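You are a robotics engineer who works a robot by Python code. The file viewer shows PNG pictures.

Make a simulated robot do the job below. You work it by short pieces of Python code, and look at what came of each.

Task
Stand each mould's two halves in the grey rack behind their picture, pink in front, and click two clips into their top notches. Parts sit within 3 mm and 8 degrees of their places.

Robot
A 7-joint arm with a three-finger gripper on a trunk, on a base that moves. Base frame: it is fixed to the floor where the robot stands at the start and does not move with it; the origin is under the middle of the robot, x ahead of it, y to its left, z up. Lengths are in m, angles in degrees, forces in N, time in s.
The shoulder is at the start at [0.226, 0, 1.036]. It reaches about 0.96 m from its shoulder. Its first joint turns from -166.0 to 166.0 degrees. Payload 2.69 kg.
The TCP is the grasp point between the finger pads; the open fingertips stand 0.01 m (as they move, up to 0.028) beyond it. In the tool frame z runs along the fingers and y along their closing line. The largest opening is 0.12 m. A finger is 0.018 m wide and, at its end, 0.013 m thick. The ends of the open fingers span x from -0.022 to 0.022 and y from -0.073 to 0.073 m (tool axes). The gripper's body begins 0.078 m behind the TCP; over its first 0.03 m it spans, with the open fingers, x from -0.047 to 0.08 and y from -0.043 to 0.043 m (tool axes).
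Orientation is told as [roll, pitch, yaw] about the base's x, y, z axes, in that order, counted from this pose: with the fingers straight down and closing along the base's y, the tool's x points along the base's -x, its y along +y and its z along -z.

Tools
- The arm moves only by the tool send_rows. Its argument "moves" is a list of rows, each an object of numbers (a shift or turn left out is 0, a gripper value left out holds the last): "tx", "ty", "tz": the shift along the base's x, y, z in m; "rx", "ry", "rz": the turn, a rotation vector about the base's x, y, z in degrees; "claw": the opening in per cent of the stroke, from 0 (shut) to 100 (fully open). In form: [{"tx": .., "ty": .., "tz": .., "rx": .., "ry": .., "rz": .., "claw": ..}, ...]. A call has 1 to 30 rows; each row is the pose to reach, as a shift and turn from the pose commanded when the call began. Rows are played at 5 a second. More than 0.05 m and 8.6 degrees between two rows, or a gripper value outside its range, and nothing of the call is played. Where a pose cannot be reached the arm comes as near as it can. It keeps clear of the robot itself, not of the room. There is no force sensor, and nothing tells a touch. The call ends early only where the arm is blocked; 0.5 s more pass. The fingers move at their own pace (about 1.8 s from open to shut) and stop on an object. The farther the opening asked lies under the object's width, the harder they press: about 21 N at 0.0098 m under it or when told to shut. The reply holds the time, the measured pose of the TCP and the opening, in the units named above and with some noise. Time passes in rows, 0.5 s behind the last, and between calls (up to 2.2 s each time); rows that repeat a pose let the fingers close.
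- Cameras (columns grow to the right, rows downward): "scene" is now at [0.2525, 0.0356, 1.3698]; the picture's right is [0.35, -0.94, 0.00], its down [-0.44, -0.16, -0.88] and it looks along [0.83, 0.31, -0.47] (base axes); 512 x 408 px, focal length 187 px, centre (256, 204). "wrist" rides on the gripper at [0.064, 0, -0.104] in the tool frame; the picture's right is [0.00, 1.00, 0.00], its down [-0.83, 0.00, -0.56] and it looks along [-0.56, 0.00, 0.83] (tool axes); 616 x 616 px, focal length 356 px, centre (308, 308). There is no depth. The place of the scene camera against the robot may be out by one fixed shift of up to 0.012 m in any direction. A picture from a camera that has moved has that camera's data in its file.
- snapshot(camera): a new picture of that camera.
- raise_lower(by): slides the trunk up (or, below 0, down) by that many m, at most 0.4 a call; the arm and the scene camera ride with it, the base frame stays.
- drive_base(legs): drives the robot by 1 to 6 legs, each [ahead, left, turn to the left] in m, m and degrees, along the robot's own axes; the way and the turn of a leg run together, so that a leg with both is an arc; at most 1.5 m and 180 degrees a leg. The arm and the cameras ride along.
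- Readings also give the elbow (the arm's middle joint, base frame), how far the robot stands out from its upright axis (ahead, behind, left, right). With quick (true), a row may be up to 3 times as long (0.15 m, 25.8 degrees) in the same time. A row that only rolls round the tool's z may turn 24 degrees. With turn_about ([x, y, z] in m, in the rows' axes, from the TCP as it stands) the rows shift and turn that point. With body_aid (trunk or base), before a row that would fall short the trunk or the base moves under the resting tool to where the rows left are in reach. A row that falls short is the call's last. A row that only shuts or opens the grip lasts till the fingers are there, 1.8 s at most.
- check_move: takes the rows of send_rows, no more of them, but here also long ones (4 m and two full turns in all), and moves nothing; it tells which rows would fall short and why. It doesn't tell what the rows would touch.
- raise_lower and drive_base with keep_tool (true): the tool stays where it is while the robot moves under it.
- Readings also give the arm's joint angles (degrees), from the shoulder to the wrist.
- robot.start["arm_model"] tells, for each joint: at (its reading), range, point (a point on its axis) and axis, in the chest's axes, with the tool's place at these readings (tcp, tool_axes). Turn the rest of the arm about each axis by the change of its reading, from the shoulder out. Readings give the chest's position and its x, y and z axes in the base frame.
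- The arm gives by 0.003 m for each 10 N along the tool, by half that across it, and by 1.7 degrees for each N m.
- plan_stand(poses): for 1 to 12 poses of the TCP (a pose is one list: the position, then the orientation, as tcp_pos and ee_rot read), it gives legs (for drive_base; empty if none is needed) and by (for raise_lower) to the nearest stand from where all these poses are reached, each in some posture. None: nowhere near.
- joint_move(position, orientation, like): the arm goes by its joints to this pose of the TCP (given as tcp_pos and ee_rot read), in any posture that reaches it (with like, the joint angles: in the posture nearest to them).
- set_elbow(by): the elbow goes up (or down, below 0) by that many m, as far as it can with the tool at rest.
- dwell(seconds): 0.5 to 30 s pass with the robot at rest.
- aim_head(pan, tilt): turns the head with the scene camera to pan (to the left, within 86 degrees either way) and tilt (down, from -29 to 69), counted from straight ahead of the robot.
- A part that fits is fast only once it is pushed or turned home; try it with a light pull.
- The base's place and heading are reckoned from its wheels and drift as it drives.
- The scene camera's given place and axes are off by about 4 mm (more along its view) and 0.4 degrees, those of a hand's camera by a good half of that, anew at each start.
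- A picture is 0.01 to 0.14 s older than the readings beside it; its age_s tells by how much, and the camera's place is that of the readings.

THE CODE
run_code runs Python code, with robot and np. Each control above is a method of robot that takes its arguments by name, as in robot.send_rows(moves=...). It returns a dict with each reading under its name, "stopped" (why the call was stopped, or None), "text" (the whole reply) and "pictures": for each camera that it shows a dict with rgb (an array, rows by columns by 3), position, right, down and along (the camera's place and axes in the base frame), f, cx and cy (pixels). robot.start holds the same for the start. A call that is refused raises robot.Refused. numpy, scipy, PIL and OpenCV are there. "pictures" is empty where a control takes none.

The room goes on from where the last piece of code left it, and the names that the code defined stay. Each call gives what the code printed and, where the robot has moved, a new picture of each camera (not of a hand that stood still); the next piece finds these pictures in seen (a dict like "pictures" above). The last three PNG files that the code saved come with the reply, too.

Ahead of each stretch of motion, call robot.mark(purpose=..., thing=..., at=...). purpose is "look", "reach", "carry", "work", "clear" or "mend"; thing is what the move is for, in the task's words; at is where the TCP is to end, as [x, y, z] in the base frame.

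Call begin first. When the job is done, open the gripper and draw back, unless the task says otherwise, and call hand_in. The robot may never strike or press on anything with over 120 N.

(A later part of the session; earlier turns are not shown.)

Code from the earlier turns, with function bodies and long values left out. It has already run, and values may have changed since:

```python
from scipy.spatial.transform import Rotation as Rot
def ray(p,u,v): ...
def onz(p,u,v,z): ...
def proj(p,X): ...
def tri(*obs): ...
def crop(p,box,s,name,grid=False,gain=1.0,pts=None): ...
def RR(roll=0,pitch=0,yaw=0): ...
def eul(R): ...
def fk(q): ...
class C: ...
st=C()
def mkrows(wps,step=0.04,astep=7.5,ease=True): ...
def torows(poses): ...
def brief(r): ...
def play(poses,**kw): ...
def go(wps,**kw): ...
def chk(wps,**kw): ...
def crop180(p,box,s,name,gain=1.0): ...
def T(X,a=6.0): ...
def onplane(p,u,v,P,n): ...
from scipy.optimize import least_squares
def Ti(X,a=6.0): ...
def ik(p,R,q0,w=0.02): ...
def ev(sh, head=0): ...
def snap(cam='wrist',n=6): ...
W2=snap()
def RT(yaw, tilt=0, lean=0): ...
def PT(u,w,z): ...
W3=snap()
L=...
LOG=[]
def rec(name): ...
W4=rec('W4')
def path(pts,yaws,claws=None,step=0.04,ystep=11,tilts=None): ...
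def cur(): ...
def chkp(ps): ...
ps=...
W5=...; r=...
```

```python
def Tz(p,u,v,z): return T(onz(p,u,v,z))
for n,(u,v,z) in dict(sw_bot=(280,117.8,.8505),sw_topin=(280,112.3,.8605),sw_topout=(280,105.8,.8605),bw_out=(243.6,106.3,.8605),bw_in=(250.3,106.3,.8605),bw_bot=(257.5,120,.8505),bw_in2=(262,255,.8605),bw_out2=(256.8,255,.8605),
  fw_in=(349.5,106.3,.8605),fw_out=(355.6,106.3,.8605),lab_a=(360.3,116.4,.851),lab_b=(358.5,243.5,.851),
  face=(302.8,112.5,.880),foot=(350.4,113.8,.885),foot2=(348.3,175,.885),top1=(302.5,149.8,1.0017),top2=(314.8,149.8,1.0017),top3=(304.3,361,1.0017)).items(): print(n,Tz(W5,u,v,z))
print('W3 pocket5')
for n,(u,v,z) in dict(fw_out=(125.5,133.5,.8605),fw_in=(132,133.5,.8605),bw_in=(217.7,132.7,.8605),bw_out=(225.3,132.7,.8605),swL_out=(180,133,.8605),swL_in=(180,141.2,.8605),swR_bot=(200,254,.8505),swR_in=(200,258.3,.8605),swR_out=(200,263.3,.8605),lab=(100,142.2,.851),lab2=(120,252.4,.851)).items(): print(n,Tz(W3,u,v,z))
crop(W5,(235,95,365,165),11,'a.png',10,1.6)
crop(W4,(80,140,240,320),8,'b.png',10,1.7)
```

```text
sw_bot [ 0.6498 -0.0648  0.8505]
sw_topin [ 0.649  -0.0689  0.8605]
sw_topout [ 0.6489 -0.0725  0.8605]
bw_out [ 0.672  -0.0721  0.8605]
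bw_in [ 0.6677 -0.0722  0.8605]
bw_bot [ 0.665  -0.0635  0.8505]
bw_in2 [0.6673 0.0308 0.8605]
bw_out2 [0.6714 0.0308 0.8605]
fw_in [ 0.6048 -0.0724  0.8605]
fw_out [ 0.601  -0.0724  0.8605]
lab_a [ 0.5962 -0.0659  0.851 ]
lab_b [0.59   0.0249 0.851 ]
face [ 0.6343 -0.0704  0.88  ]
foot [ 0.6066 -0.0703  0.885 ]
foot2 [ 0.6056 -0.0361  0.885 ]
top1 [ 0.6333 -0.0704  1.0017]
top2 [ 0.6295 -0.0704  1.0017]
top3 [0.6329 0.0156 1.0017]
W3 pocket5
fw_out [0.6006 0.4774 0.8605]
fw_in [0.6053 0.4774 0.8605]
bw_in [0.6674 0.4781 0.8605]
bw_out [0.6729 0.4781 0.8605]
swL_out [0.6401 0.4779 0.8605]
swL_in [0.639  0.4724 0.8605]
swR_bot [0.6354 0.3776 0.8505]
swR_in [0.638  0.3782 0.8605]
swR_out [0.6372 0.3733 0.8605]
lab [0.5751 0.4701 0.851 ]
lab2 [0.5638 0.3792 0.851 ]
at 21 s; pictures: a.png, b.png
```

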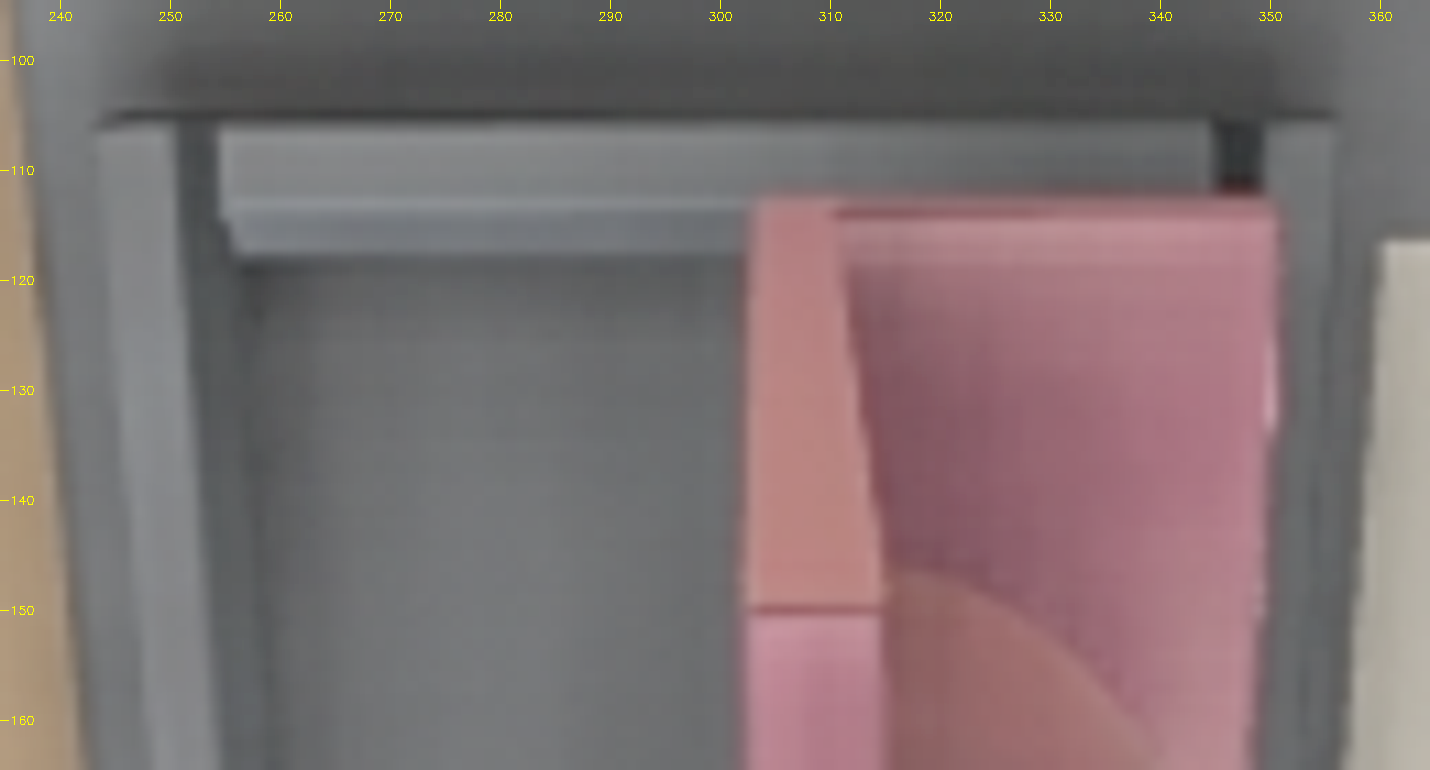

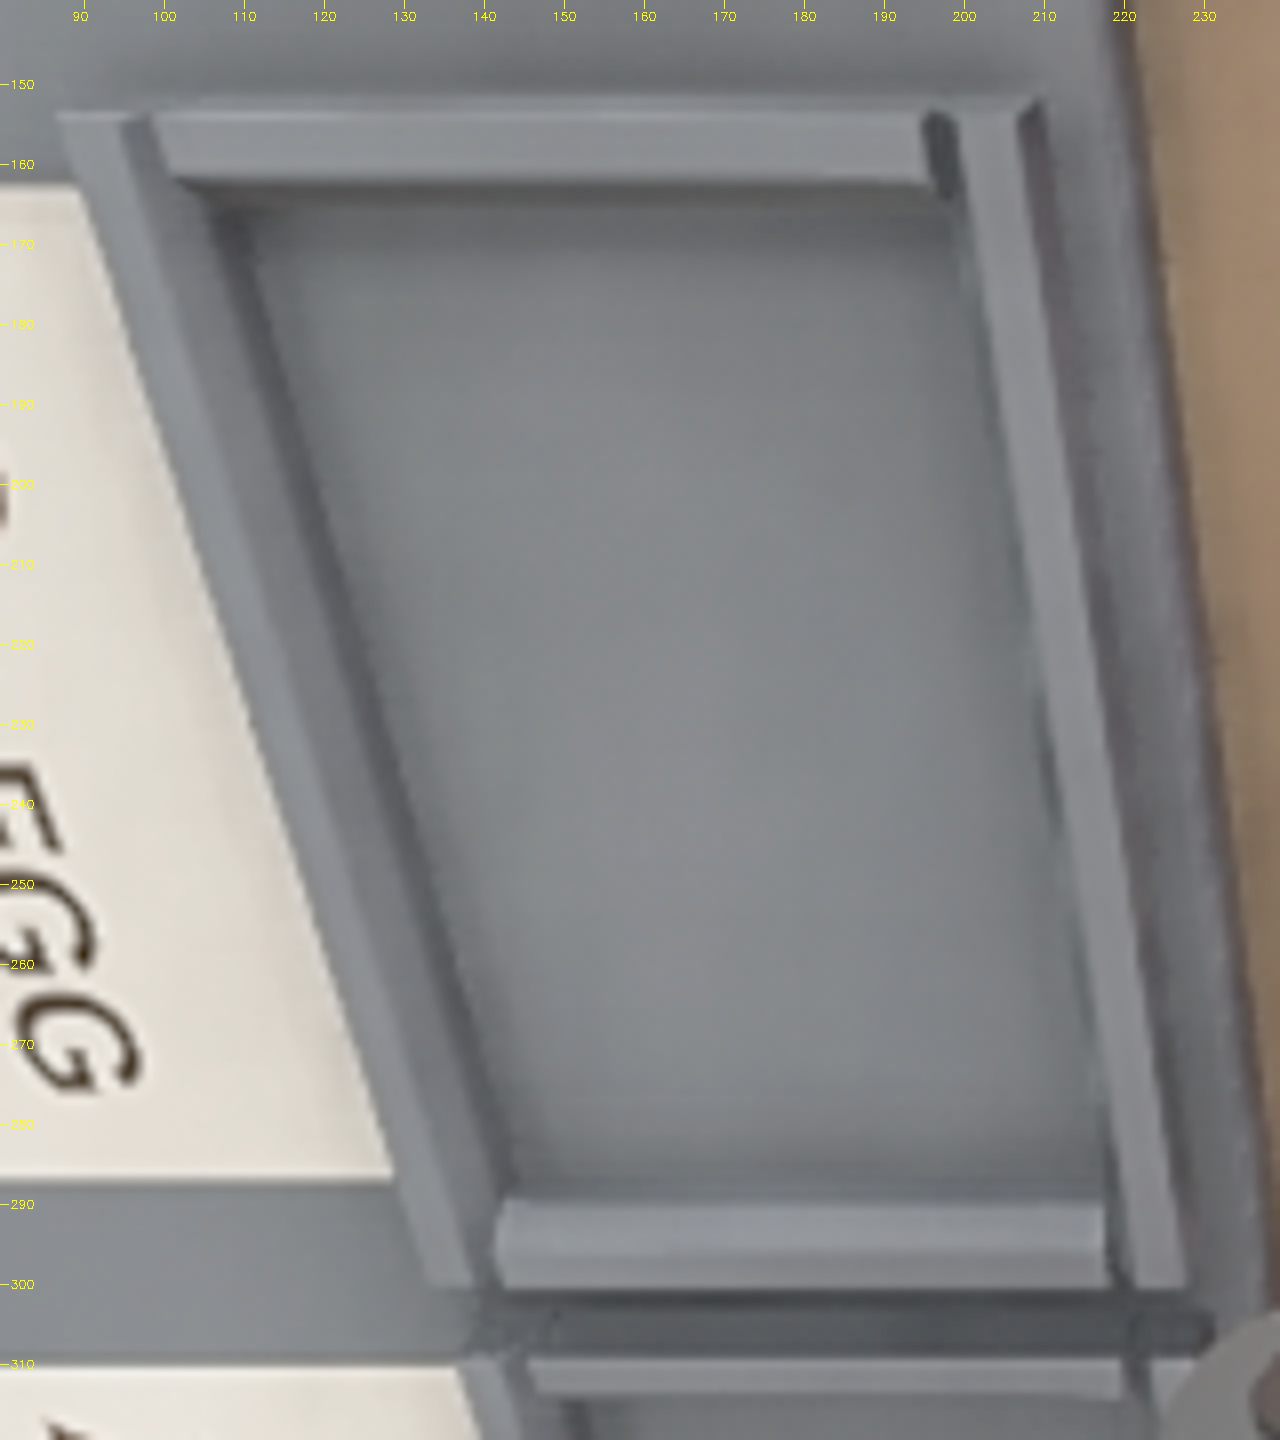

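```python
robot.mark(purpose="carry",thing="pink mushroom half",at=PT(.6335,-.021,.984).tolist())
r=go([(PT(.6335,-.021,1.000),None,None,.015),(PT(.6335,-.021,.990),None,None,.006),(PT(.6335,-.021,.9845),None,None,.003)])
W6=rec('W6'); print(T(W6['position']),T(r['tcp_pos']))
crop(W6,(225,85,385,215),8,'a.png',10,1.5)
crop(W5,(140,262,230,322),10,'b.png',10,1.2)
```

```text
t 22.1 tcp [0.6311, 0.0455, 0.9858] rot [0.0, 0.2, 96.0] gap 0.0038 q [106.8, 108.9, -72.6, 114.2, -65.7, 97.2, 96.1] elb [0.2778, 0.0035, 1.1628] trunk [-0.613, 0.0]  
   err mm [-1.1247  0.1662  1.3   ]
[ 0.6338 -0.0844  1.0903] [ 0.6324 -0.0207  0.9858]
at 22 s; pictures: scene, wrist, a.png, b.png
```

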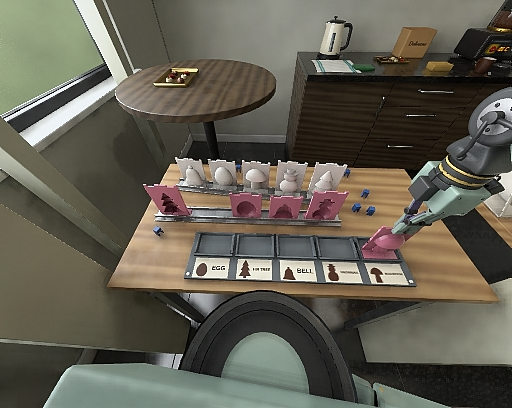

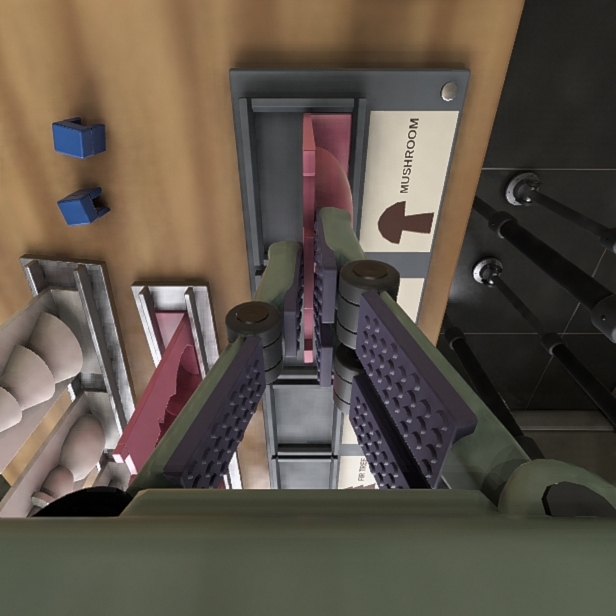

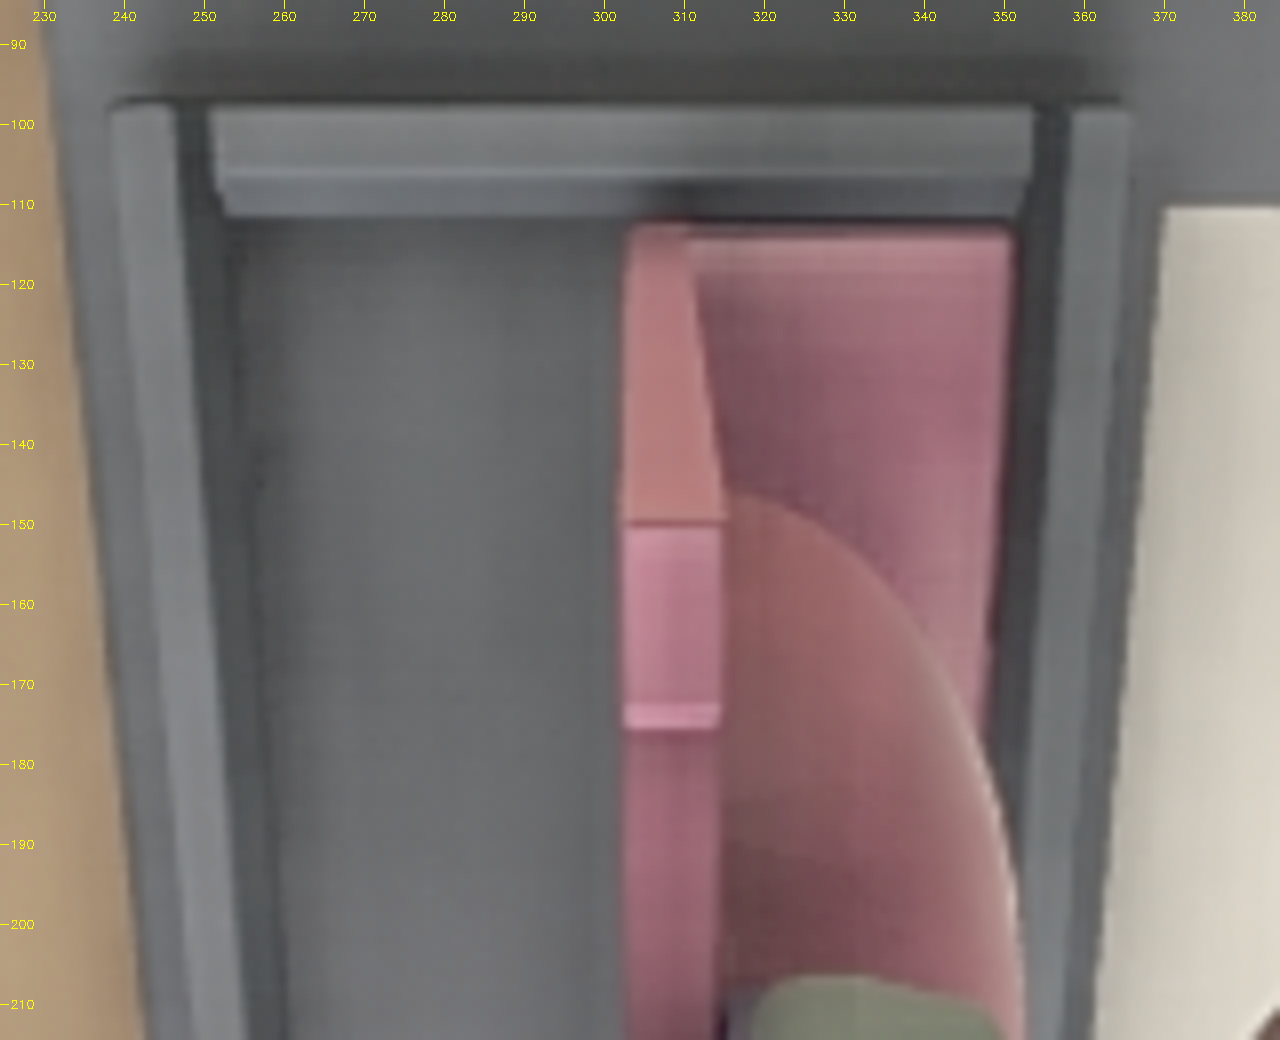

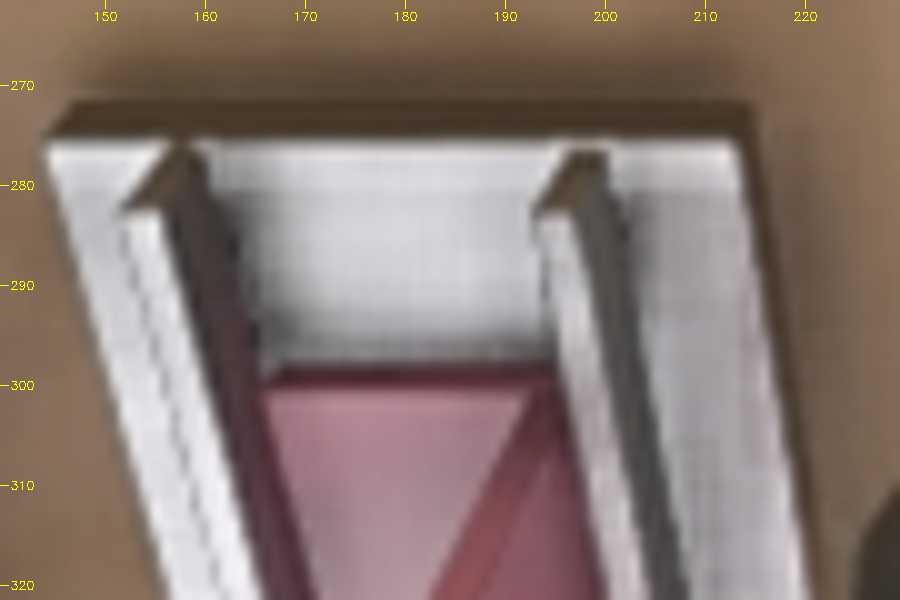

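```python
robot.mark(purpose="carry",thing="pink mushroom half",at=PT(.6333,-.0207,.982).tolist())
r=go([(PT(.6333,-.0207,.982),None,None,.002),(None,None,20)])
robot.mark(purpose="reach",thing="pink snowman half",at=PT(.732,.117,.99).tolist())
ps=path([cur(),(.6333,-.0207,1.02),(.67,.03,1.045),(.732,.117,1.035)],[-270]*4,step=[.018,.035,.035])
r=play(ps); W7=rec('W7'); print(T(W7['position']),T(r['tcp_pos']))
crop(W7,(250,70,380,320),5,'a.png',10,1.2)
```

```text
t 23.1 tcp [0.6314, 0.0468, 0.9839] rot [0.0, 0.2, 95.9] gap 0.0242 q [106.8, 108.7, -72.9, 114.5, -66.0, 97.0, 96.1] elb [0.2791, 0.0038, 1.1616] trunk [-0.613, 0.0]  
   err mm [-0.5945  1.1887  1.9   ]
t 25.3 tcp [0.7158, 0.1935, 1.0352] rot [0.1, 0.2, 95.9] gap 0.0242 q [83.7, 113.5, -68.3, 111.1, -60.0, 100.1, 118.9] elb [0.4077, 0.0188, 1.1888] trunk [-0.613, 0.0]  
   err mm [0.0398 0.6261 0.2   ]
[0.7324 0.0529 1.1405] [0.7321 0.1176 1.0352]
at 25 s; pictures: scene, wrist, a.png
```

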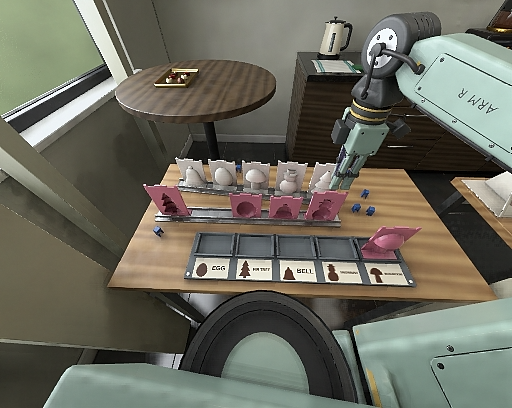

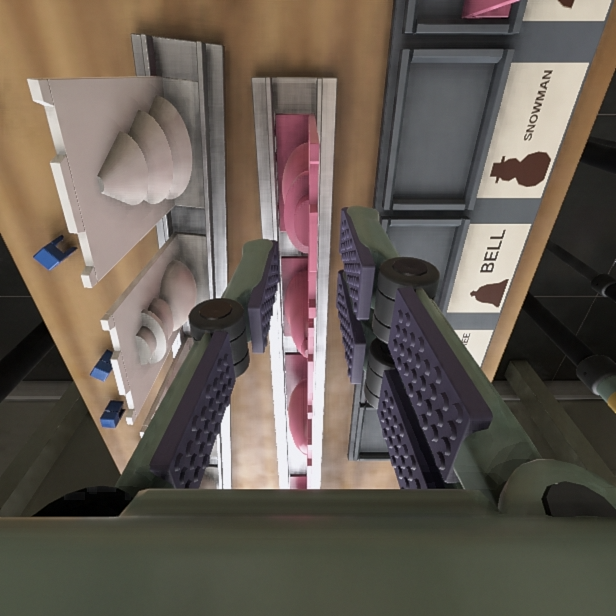

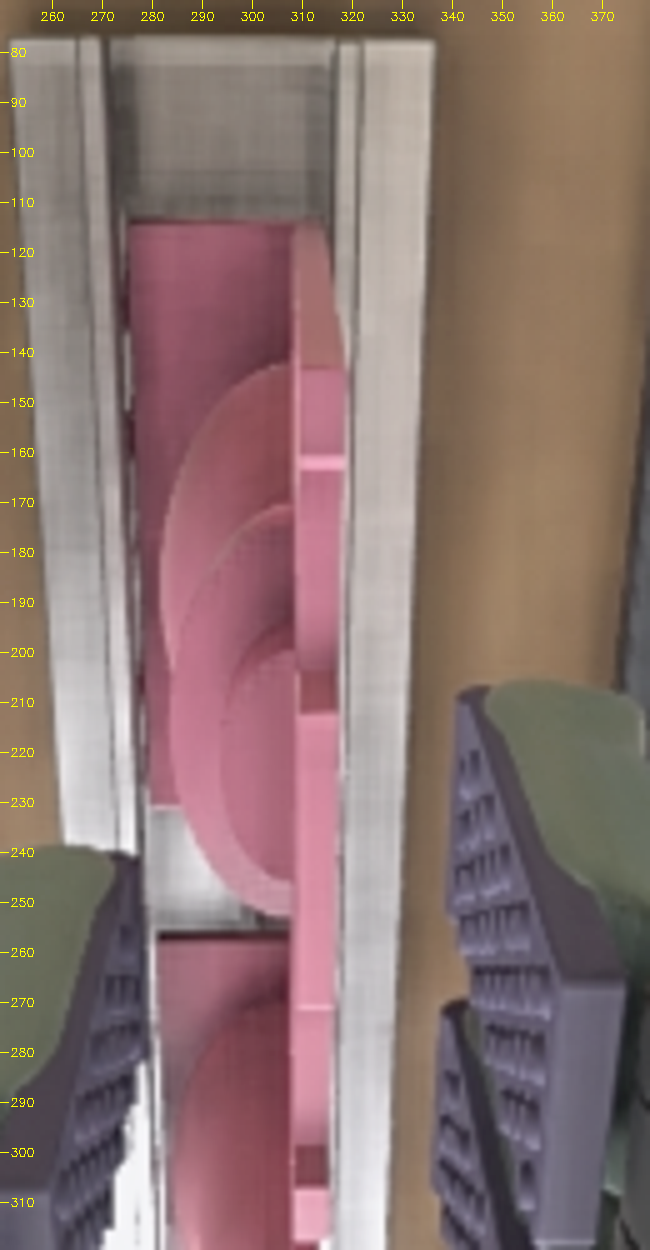

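```python
Cn=np.array([[0,1,0],[-.83,0,-.56],[-.56,0,.83]]).T; Cn=Cn/np.linalg.norm(Cn,axis=0)
def camR(p): return np.c_[p['right'],p['down'],p['along']]
for p in LOG:
    pc,Rc=p['cmd'];pr,Rr=np.array(p['read']['tcp_pos']),RR(*p['read']['ee_rot'])
    print(p['name'],'cmd',(Rc.T@(p['position']-pc)*1000).round(1),Rot.from_matrix(Rc.T@camR(p)@Cn.T).as_rotvec(degrees=True).round(2),'read',(Rr.T@(p['position']-pr)*1000).round(1),Rot.from_matrix(Rr.T@camR(p)@Cn.T).as_rotvec(degrees=True).round(2))
from scipy.optimize import brentq
def plate(p,a,b,W=0.0872):
    z=brentq(lambda z:np.linalg.norm(onz(p,*a,z)-onz(p,*b,z))-W,0.88,p['position'][2]-.03)
    A,B=Tz(p,*a,z),Tz(p,*b,z); d=B-A
    yaw=(np.degrees(np.arctan2(d[1],d[0]))%180)-90
    return (A+B)/2,yaw
print('mush W3',plate(W3,(305.9,116.3),(305.9,289.3)),'W4',plate(W4,(308.3,149.8),(308.1,361)))
print('snow',plate(W7,(313.6,143),(312.1,317.8)),Tz(W7,311,113.3,.851))
```

```text
W3 cmd [  61.7   -1.5 -104.7] [-0.01  0.27 -0.15] read [  62.3   -0.4 -103.7] [-0.01  0.37 -0.35]
W4 cmd [  62.8    1.1 -105. ] [ 0.08  0.24 -0.28] read [  63.     0.1 -104.9] [ 0.08  0.14 -0.28]
W5 cmd [  63.2   -0.  -107.1] [-0.18  0.48 -0.21] read [  65.3   -1.1 -105.4] [-0.08  0.18 -0.41]
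W6 cmd [  63.4   -0.3 -105.8] [-0.01  0.51 -0.21] read [  64.1   -1.4 -104.3] [-0.01  0.31 -0.21]
W7 cmd [  64.1   -0.4 -105.5] [-0.06  0.45 -0.23] read [  65.1   -0.3 -105.1] [ 0.05  0.25 -0.33]
mush W3 (array([0.7316, 0.4556, 0.9702]), np.float64(-0.038807361007769714)) W4 (array([0.7343, 0.4558, 0.9695]), np.float64(0.24935936899028377))
snow (array([0.7298, 0.1206, 0.9824]), np.float64(0.19252526474745935)) [0.7299 0.0775 0.851 ]
at 25 s; pictures: none, as the robot has not moved
```

```python
def grasp_target(p,c,depth_cam=0.118):
    # commanded TCP (T frame) that centres the fingers on plate centre c as seen in picture p
    Rt=p['cmd'][1]; tcpc=T(p['position']-Rt@np.array([0.064,-0.0002,0]))
    return T(p['cmd'][0])+np.array([c[0]-tcpc[0],c[1]-tcpc[1],c[2]+depth_cam-p['position'][2]])
def pick(g,yaw,name,claw=0):
    robot.mark(purpose="reach",thing=name,at=PT(*g).tolist())
    return go([(PT(g[0],g[1],g[2]+.02),RT(yaw),None,.022),(PT(*g),None,None,.011),(None,None,claw)])
c,yw=plate(W7,(313.6,143),(312.1,317.8)); g=grasp_target(W7,c); print(g)
r=pick(g,-270,"pink snowman half"); G=rec('g_psnow'); print(T(G['position']))
if 0.003<r['finger_gap']<0.005:
    ps=path([cur(),g+[0,0,.028],(.69,.108,g[2]+.036),(.65,.096,g[2]+.036),(.6335,.091,g[2]+.024)],[-270,-270,-220,-140,-90],step=[.015,.03,.04,.03],ystep=8)
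    robot.mark(purpose="carry",thing="pink snowman half",at=PT(.6335,.091,g[2]).tolist())
    if chkp(ps):
        r=play(ps); H=rec('h_psnow'); print(T(H['position']))
        crop(H,(235,85,385,205),8,'a.png',10,1.5)
```

```text
[0.7295 0.1207 0.9949]
t 27.0 tcp [0.7135, 0.1963, 0.9963] rot [0.1, 0.2, 95.9] gap 0.004 q [84.3, 111.2, -71.7, 115.8, -63.0, 96.3, 120.7] elb [0.4093, 0.0087, 1.1767] trunk [-0.613, 0.0]  
   err mm [0.5946 0.0386 1.4283]
[0.7316 0.0567 1.1004]
31 every row is in reach
t 33.5 tcp [0.6227, 0.1589, 1.0203] rot [0.0, 0.1, -90.6] gap 0.004 q [100.2, 107.5, -60.6, 124.2, -58.4, 102.6, -57.2] elb [0.3115, -0.0041, 1.1613] trunk [-0.613, 0.0]  
   err mm [ 0.5282  1.4792 -0.6904]
t 34.0 tcp [0.6208, 0.1577, 1.0187] rot [0.0, 0.0, -84.2] gap 0.004 q [99.9, 105.8, -60.0, 124.6, -59.3, 103.9, -62.8] elb [0.3166, -0.0074, 1.1492] trunk [-0.613, 0.0]  
   err mm [ 0.2825  0.9797 -0.1717]
[0.6326 0.1526 1.1219]
at 34 s; pictures: scene, wrist, a.png
```

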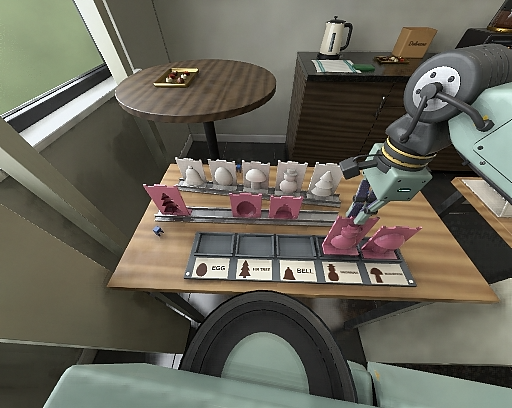

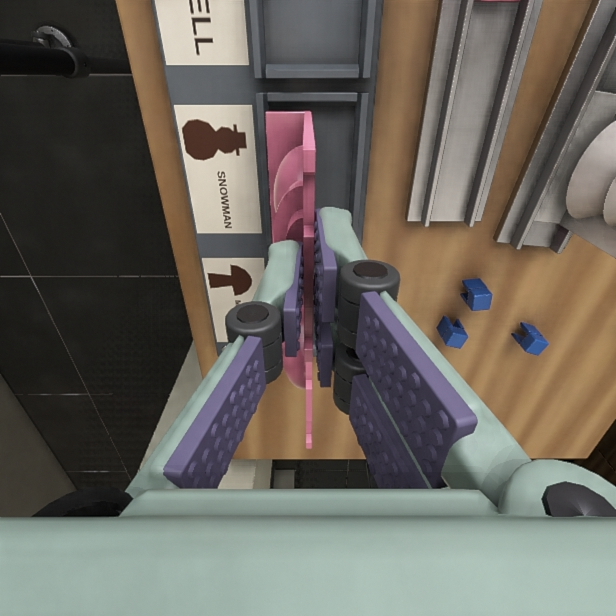

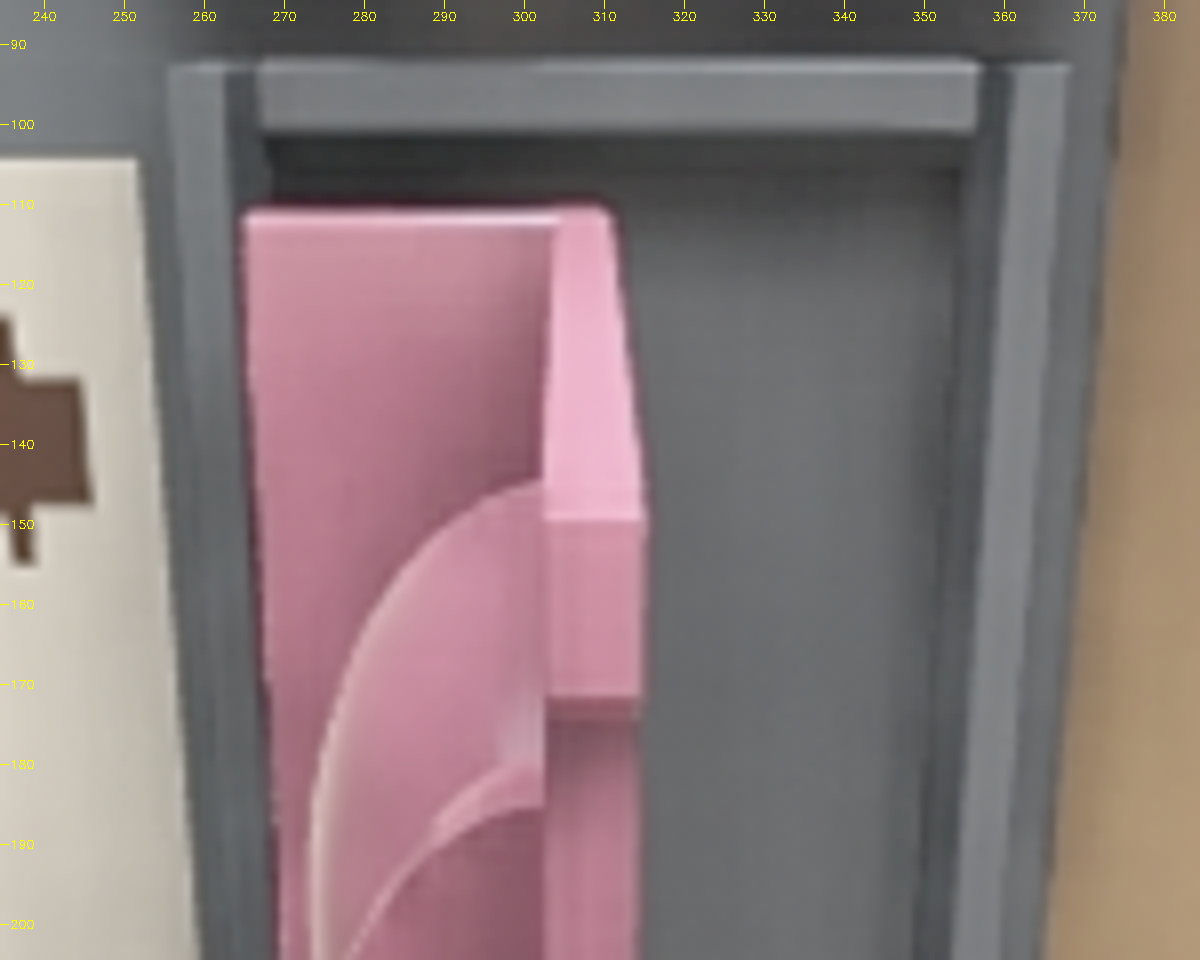

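```python
def align(p,wl,wr,wv,face,zb):
    A,B=Tz(p,wl,wv,.8605),Tz(p,wr,wv,.8605);F=Tz(p,*face,zb)
    sg=np.sign(T(p['position'])[1]-T(p['cmd'][0])[1])
    uc=(A[0]+B[0])/2;wn=(A[1]+B[1])/2
    print('pocket u %.4f  outer %.1f mm, w centre %.4f; face u %.4f, plate centre w %.4f'%(uc,abs(A[0]-B[0])*1000,wn-sg*.0523,F[0],F[1]-sg*.0436))
    return np.array([uc-F[0],(wn-sg*.0087)-F[1]])
print('W6',align(W6,238.3,366,97.7,(302.7,112.7),.853))
d=align(H,255.7,368.3,92.8,(311,110.3),.8505+H['position'][2]-G['position'][2]); print(d)
```

```text
pocket u 0.6370  outer 71.1 mm, w centre -0.0205; face u 0.6368, plate centre w -0.0212
W6 [0.0002 0.0007]
pocket u 0.6356  outer 70.9 mm, w centre 0.0884; face u 0.6349, plate centre w 0.0884
[0.0007 0.    ]
at 34 s; pictures: none, as the robot has not moved
```

```python
def setdown(t,name,claw=20):
    robot.mark(purpose="carry",thing=name,at=PT(*t).tolist())
    return go([(PT(t[0],t[1],t[2]+.012),None,None,.015),(PT(t[0],t[1],t[2]+.004),None,None,.008),(PT(*t),None,None,.002),(None,None,claw)])
t=cur()+[.0003,0,0]; t[2]=.9955
r=setdown(t,"pink snowman half")
robot.mark(purpose="reach",thing="pink fir tree half",at=PT(.731,.568,1.0).tolist())
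ps=path([cur(),cur()+[0,0,.036],(.65,.16,1.05),(.71,.45,1.05),(.731,.568,1.04)],[-90]*5,step=[.018,.04,.045,.04])
r=play(ps); A=rec('a_ptree'); print(T(A['position']))
crop(A,(260,90,360,340),5,'a.png',10,1.2)
```

```text
t 35.5 tcp [0.6212, 0.1567, 0.9951] rot [-0.1, 0.2, -84.3] gap 0.0242 q [101.9, 107.4, -64.3, 126.8, -60.3, 98.7, -64.3] elb [0.3042, -0.0022, 1.1593] trunk [-0.613, 0.0]  
   err mm [ 0.3841 -0.0516 -0.4   ]
t 38.9 tcp [0.6687, 0.6424, 1.0408] rot [-0.2, 0.1, -84.3] gap 0.0242 q [14.5, 114.3, -72.3, 102.2, -62.0, 100.5, -1.3] elb [0.6637, 0.2879, 1.197] trunk [-0.613, 0.0]  
   err mm [1.0767 1.1013 0.8   ]
[0.7326 0.631  1.1458]
at 39 s; pictures: scene, wrist, a.png
```

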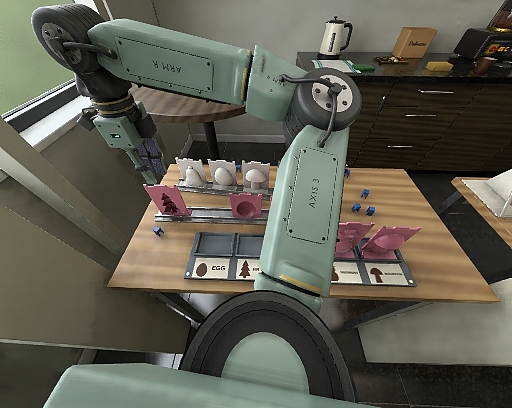

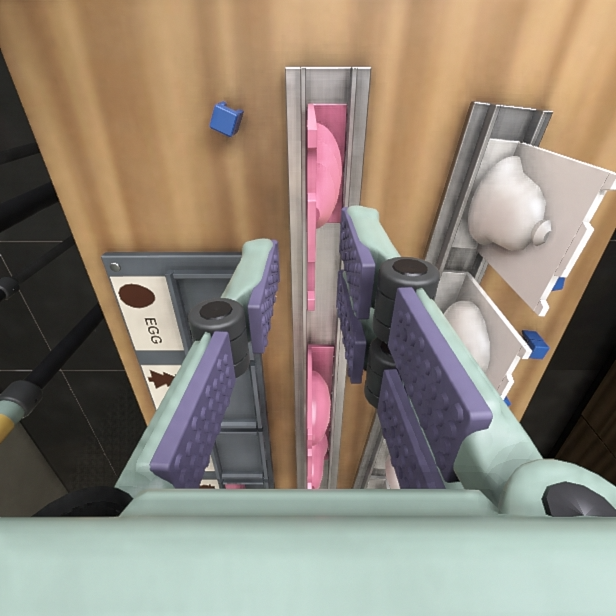

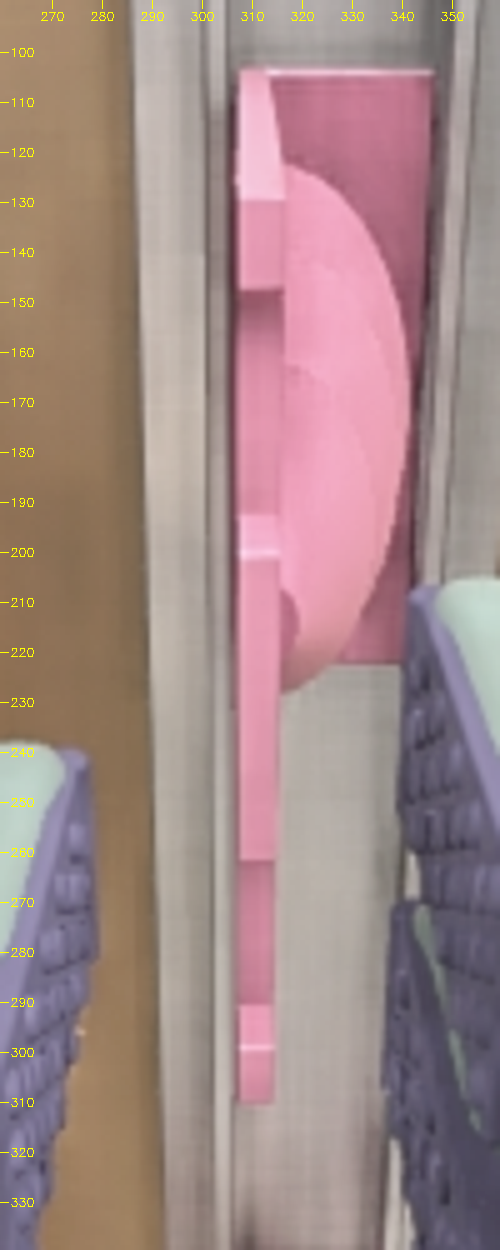

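```python
c,yw=plate(A,(311.7,129.5),(310.9,310.2)); g=grasp_target(A,c); print(c,yw,g)
r=pick(g,-90,"pink fir tree half"); G=rec('g_ptree'); print(T(G['position']))
if 0.003<r['finger_gap']<0.005:
    ps=path([cur(),g+[0,0,.028],(.68,.52,g[2]+.036),(.64,.40,g[2]+.036),(.6337,.316,g[2]+.024)],[-90,-90,-135,-215,-270],step=[.015,.03,.04,.03],ystep=8)
    robot.mark(purpose="carry",thing="pink fir tree half",at=PT(.6337,.316,g[2]).tolist())
    if chkp(ps):
        r=play(ps); H=rec('h_ptree'); print(T(H['position']))
        crop(H,(235,85,385,165),8,'a.png',10,1.5)
```

```text
[0.7339 0.5678 0.988 ] -0.0392822794128449 [0.7321 0.5689 1.0002]
t 40.8 tcp [0.6691, 0.6433, 1.0014] rot [0.0, 0.1, -84.3] gap 0.0041 q [15.0, 111.7, -75.4, 105.9, -65.0, 97.0, -0.2] elb [0.6682, 0.286, 1.1799] trunk [-0.613, 0.0]  
   err mm [0.4287 1.023  1.2081]
[0.7322 0.6315 1.1067]
31 would fall short: row 30 (row 30: joint 6, 7 at its end (1 is at the shoulder); short by 0.001 m and 12.0 degrees; another posture of the arm reaches the last pose; with body_aid the robot looks for a place from which the rows are in reach)
at 41 s; pictures: scene, wrist
```

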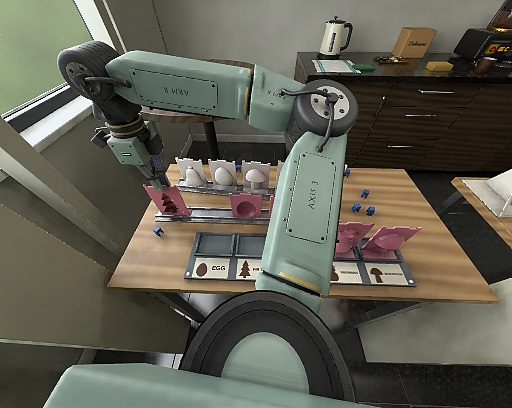

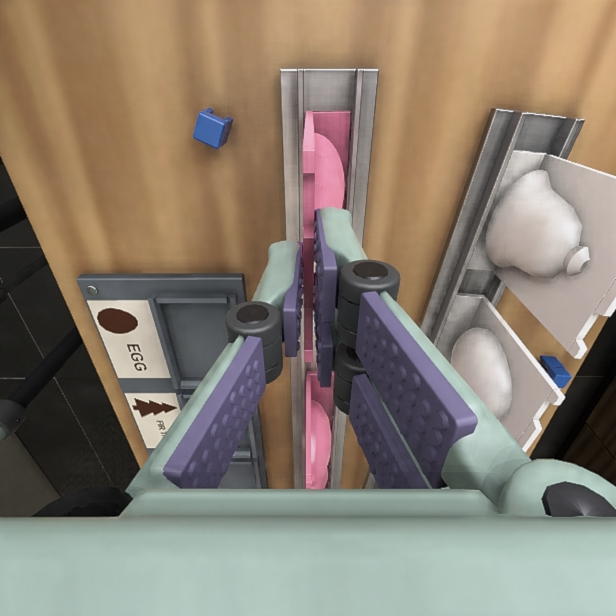

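```python
ch=np.array(st.last['chest position']); print(ch,st.last['chest axes'])
def swivel(P,R,q0):
    out=[]
    for q2 in (95,100,105,110,115,120,123):
        def f(x):
            q=np.r_[x[0],q2,x[1:]];a,b,_=fk(q);return np.r_[(a-(P-ch))*1000,Rot.from_matrix(b@R.T).as_rotvec()*300]
        s=least_squares(f,np.r_[q0[0],q0[2:]]);print(np.r_[s.x[0],q2,s.x[1:]].round(0),round(s.cost,2))
swivel(PT(.6337,.316,1.024),RT(-270),np.array([70,110,-55,130,-50,98,160.]))
g=cur()
for name,pts,ys in [('late',[g,g+[0,0,.028],(.66,.47,g[2]+.034),(.6337,.33,g[2]+.03),(.6337,.316,g[2]+.024)],[-90,-90,-110,-190,-270]),
    ('low',[g,g+[0,0,.022],(.68,.52,g[2]+.022),(.64,.40,g[2]+.02),(.6337,.316,g[2]+.016)],[-90,-90,-135,-215,-270]),
    ('stop250',[g,g+[0,0,.028],(.68,.52,g[2]+.036),(.64,.40,g[2]+.036),(.6337,.316,g[2]+.024)],[-90,-90,-130,-200,-255])]:
    ps=path(pts,ys,step=[.015,.035,.04,.03],ystep=8.3); print(name); chkp(ps)
```

```text
[0.2422 0.3365 1.0348] [[1.0, 0.0031, 0.0], [-0.0031, 1.0, 0.0], [0.0, 0.0, 1.0]]
[ 54.  95. -47. 135. -54. 115. 174.] 0.0
[ 59. 100. -50. 135. -53. 109. 170.] 0.0
[ 63. 105. -51. 135. -51. 104. 166.] 0.0
[ 67. 110. -53. 135. -49.  99. 162.] 0.0
[ 71. 115. -54. 135. -47.  95. 158.] 0.0
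[ 75. 120. -55. 135. -45.  90. 153.] 0.0
[ 78. 123. -55. 135. -43.  88. 151.] 0.0
late
27 would fall short: row 27 (row 27: joint 6, 7 at its end (1 is at the shoulder); short by 0.001 m and 13.0 degrees; another posture of the arm reaches the last pose; with body_aid the robot looks for a place from which the rows are in reach)
low
31 every row is in reach
stop250
29 every row is in reach
at 41 s; pictures: scene, wrist
```

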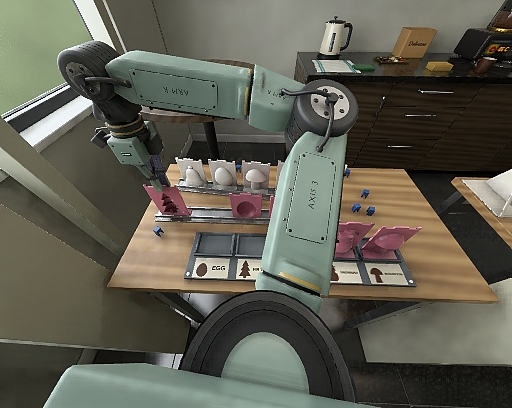

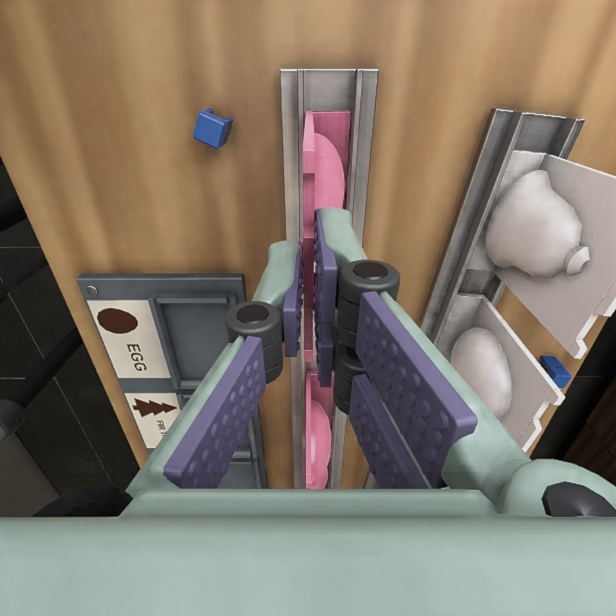

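```python
ps=path([g,g+[0,0,.022],(.68,.52,g[2]+.023),(.64,.40,g[2]+.021),(.6337,.316,g[2]+.017)],[-90,-90,-135,-215,-270],step=[.015,.035,.04,.03],ystep=8.3)
def fit30(pts,ys,**kw):
    ps=path(pts,ys,**kw); return ps
print(len(ps))
ps=path([g,g+[0,0,.022],(.685,.525,g[2]+.023),(.642,.41,g[2]+.021),(.6337,.316,g[2]+.017)],[-90,-92,-140,-212,-270],step=[.015,.035,.04,.03],ystep=8.3)
robot.mark(purpose="carry",thing="pink fir tree half",at=PT(.6337,.316,g[2]).tolist())
if chkp(ps):
    r=play(ps); H=rec('h_ptree'); print(T(H['position']))
    crop(H,(235,85,385,165),8,'a.png',10,1.5)
```

```text
31
29 would fall short: row 29 (row 29: joint 6, 7 at its end (1 is at the shoulder); short by 0.002 m and 12.0 degrees; another posture of the arm reaches the last pose; with body_aid the robot looks for a place from which the rows are in reach)
at 41 s; pictures: scene, wrist
```

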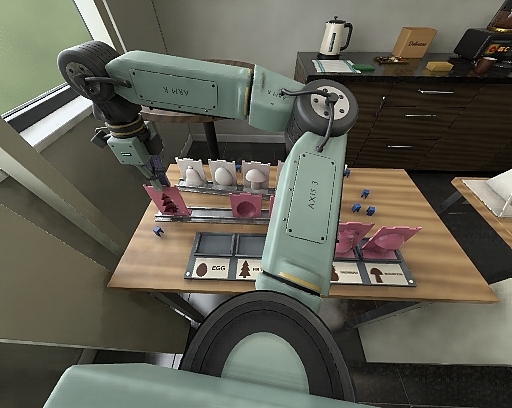

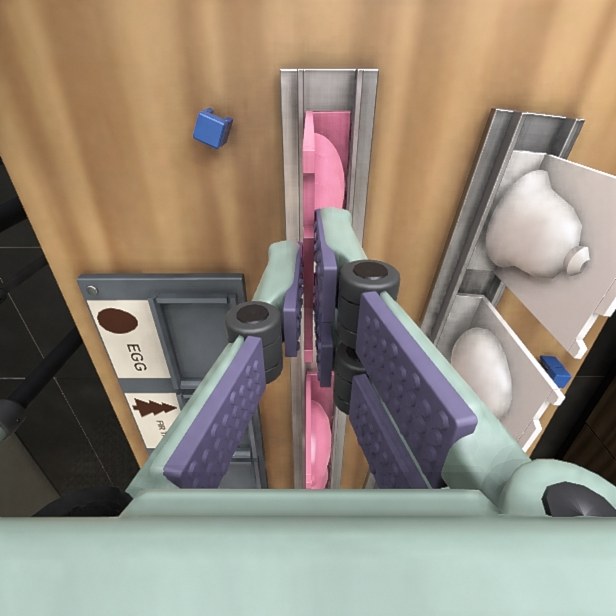

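```python
ps=path([g,g+[0,0,.024],(.68,.52,g[2]+.026),(.64,.40,g[2]+.023),(.6337,.316,g[2]+.019)],[-90,-90,-130,-200,-254],step=[.015,.035,.04,.03],ystep=8.3)
robot.mark(purpose="carry",thing="pink fir tree half",at=PT(.6337,.316,g[2]).tolist())
if chkp(ps):
    r=play(ps)
    ps=mkrows([(None,RT(-270),None)],astep=6)
    if chkp(ps): r=play(ps)
    H=rec('h_ptree'); print(T(H['position']))
    crop(H,(235,85,385,165),8,'a.png',10,1.5)
```

```text
28 every row is in reach
t 46.9 tcp [0.5978, 0.3795, 1.0194] rot [-0.2, -0.1, 111.8] gap 0.0041 q [71.7, 115.1, -54.5, 135.3, -47.8, 93.8, 141.7] elb [0.4702, 0.0464, 1.2072] trunk [-0.613, 0.0]  
   err mm [ 0.6025 -1.0086  0.2081]
3 every row is in reach
t 47.9 tcp [0.5979, 0.3796, 1.0192] rot [0.2, 0.0, 95.6] gap 0.0041 q [72.1, 116.0, -54.9, 135.1, -47.3, 93.1, 157.0] elb [0.468, 0.0496, 1.2102] trunk [-0.613, 0.0]  
   err mm [ 0.7025 -0.9086  0.0081]
[0.6344 0.2519 1.1245]
at 48 s; pictures: scene, wrist, a.png
```

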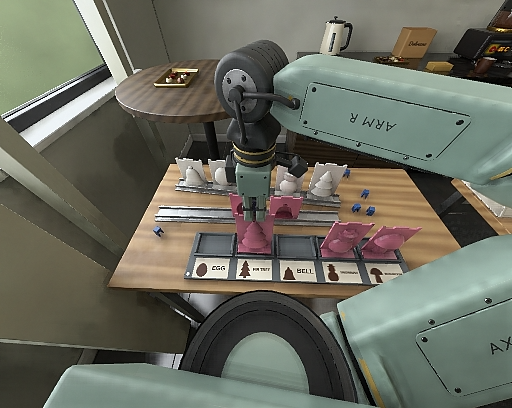

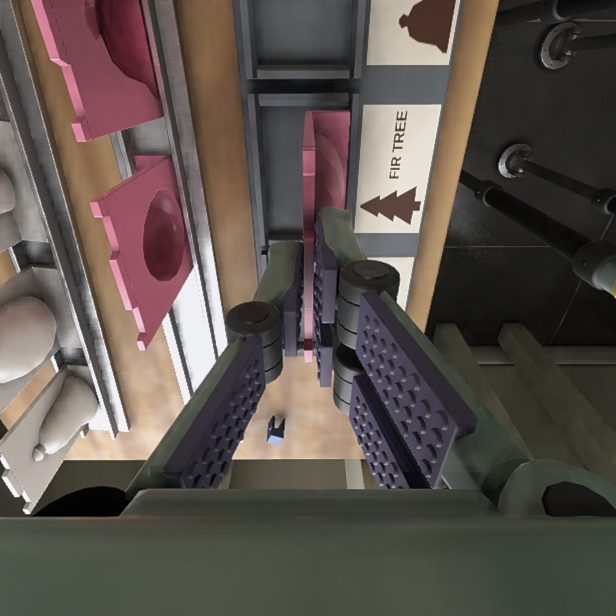

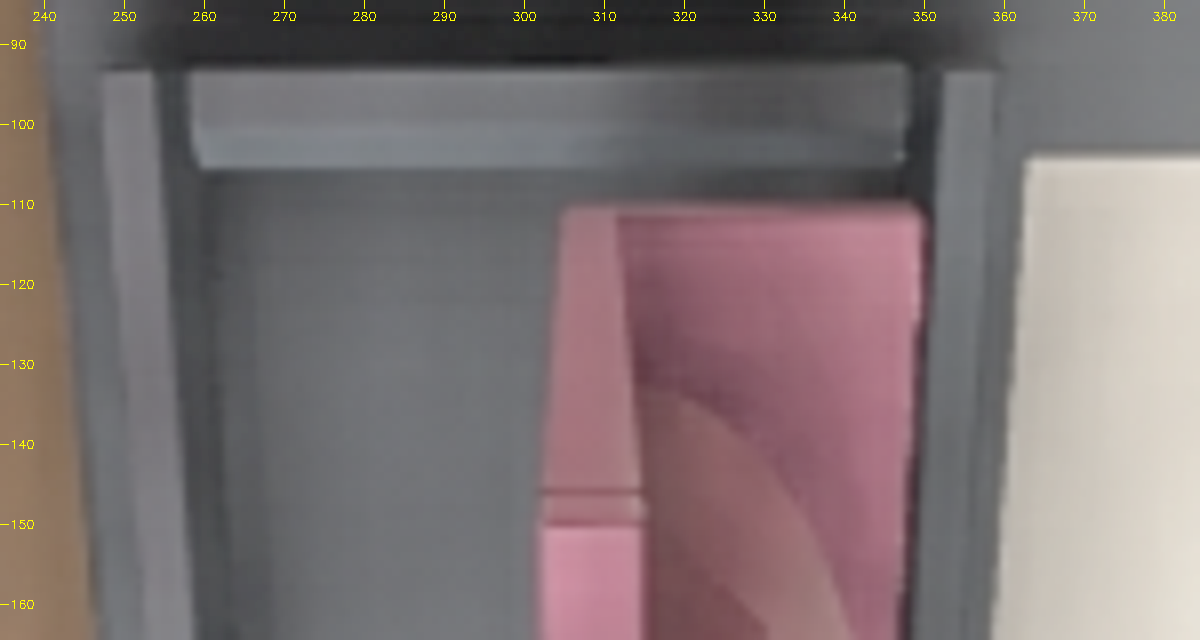

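```python
d=align(H,247.3,358.8,93,(304.6,109.8),.8505+H['position'][2]-G['position'][2]); print(d)
assert np.abs(d).max()<.004
t=cur()+[d[0]-.0004,d[1],0]; t[2]=cur()[2]-(H['position'][2]-G['position'][2])-.001; print(t)
r=setdown(t,"pink fir tree half")
robot.mark(purpose="reach",thing="pink egg half",at=PT(.731,.344,.98).tolist())
ps=path([cur(),cur()+[0,0,.036],(.68,.33,1.045),(.731,.344,1.02)],[-270]*4,step=[.018,.035,.03])
r=play(ps); A=rec('a_pegg'); print(T(A['position']))
crop(A,(260,90,360,340),5,'a.png',10,1.2)
```

```text
pocket u 0.6365  outer 70.9 mm, w centre 0.3159; face u 0.6355, plate centre w 0.3160
[ 0.0009 -0.    ]
[0.6342 0.316  1.0004]
t 49.3 tcp [0.5973, 0.381, 1.0027] rot [0.3, 0.1, 95.7] gap 0.0241 q [72.2, 115.5, -57.3, 137.1, -49.3, 91.1, 157.3] elb [0.4686, 0.0454, 1.2101] trunk [-0.613, 0.0]  
   err mm [-0.4386  0.4753  2.3081]
t 50.9 tcp [0.6912, 0.4183, 1.0198] rot [0.4, 0.0, 95.8] gap 0.0241 q [56.4, 116.5, -67.4, 119.8, -55.6, 94.7, 154.6] elb [0.5435, 0.092, 1.2082] trunk [-0.613, 0.0]  
   err mm [ 0.1623 -0.2258 -0.2   ]
[0.7316 0.2786 1.1247]
at 51 s; pictures: scene, wrist, a.png
```

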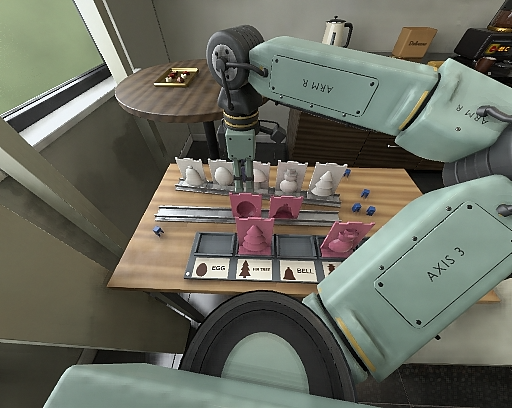

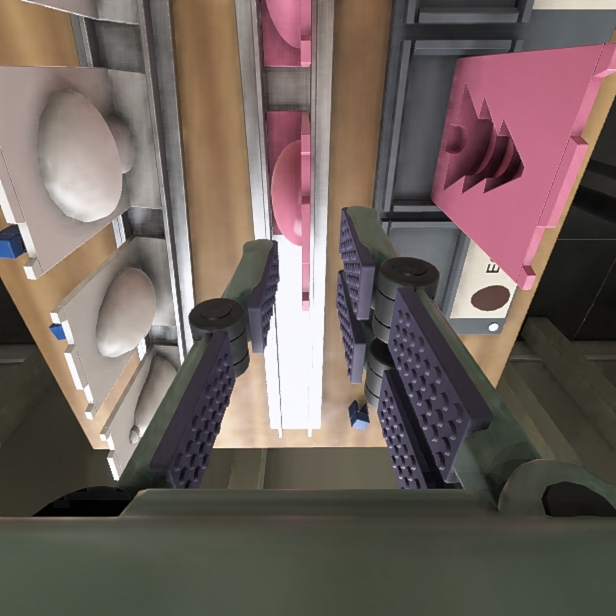

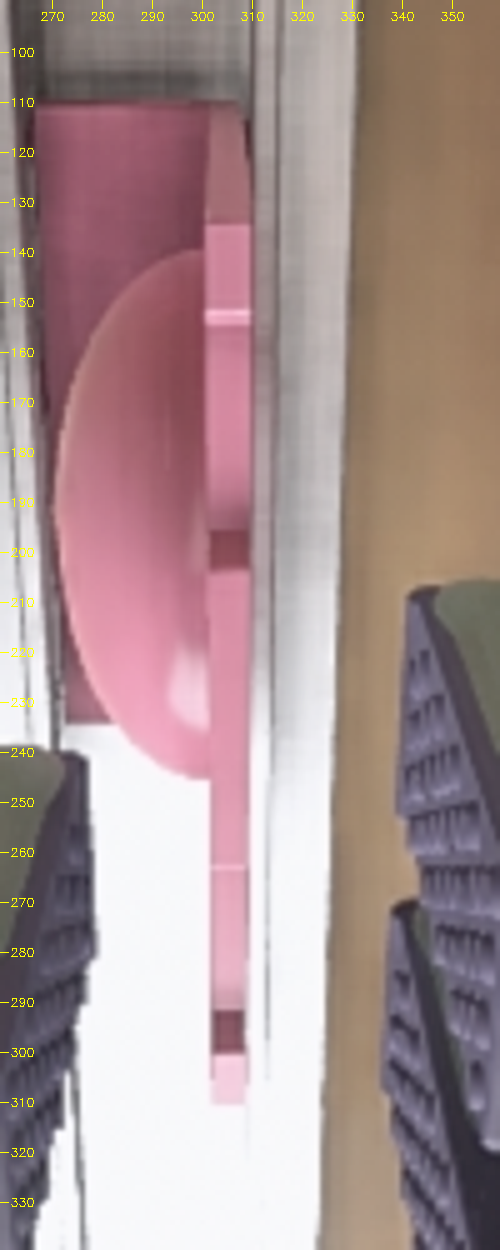

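```python
c,yw=plate(A,(305.1,134.3),(305.1,310.3)); g=grasp_target(A,c); print(c,yw,g)
r=pick(g,-270,"pink egg half"); G=rec('g_pegg'); print(T(G['position']))
if 0.003<r['finger_gap']<0.005:
    ps=path([cur(),g+[0,0,.026],(.715,.39,g[2]+.03),(.675,.426,g[2]+.028),(.6335,.4285,g[2]+.021)],[-270,-270,-215,-150,-90],step=[.015,.03,.04,.03],ystep=8.3)
    robot.mark(purpose="carry",thing="pink egg half",at=PT(.6335,.4285,g[2]).tolist())
    if chkp(ps):
        r=play(ps); H=rec('h_pegg'); print(T(H['position']))
        crop(H,(235,85,385,165),8,'a.png',10,1.5)
```

```text
[0.7318 0.344  0.9638] -0.25025896371987244 [0.7314 0.3453 0.9771]
t 52.8 tcp [0.6918, 0.4218, 0.9774] rot [0.2, 0.1, 95.8] gap 0.0039 q [56.3, 114.7, -72.1, 123.9, -59.7, 90.1, 156.0] elb [0.5509, 0.0892, 1.1947] trunk [-0.613, 0.0]  
   err mm [0.5042 1.914  0.2726]
[0.7305 0.2806 1.0823]
31 every row is in reach
t 59.3 tcp [0.5911, 0.4928, 0.9995] rot [0.1, 0.1, -90.2] gap 0.0039 q [39.8, 105.5, -59.1, 132.7, -57.4, 100.4, 10.6] elb [0.6253, 0.1423, 1.1501] trunk [-0.613, 0.0]  
   err mm [ 1.3378 -0.0154  0.394 ]
t 59.8 tcp [0.5867, 0.4932, 0.9972] rot [0.1, 0.1, -84.0] gap 0.0039 q [39.1, 104.2, -58.4, 133.4, -57.6, 101.5, 5.9] elb [0.628, 0.1467, 1.1441] trunk [-0.613, 0.0]  
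   err mm [ 1.4608  0.8286 -0.9274]
[0.6332 0.4917 1.1022]
at 60 s; pictures: scene, wrist, a.png
```

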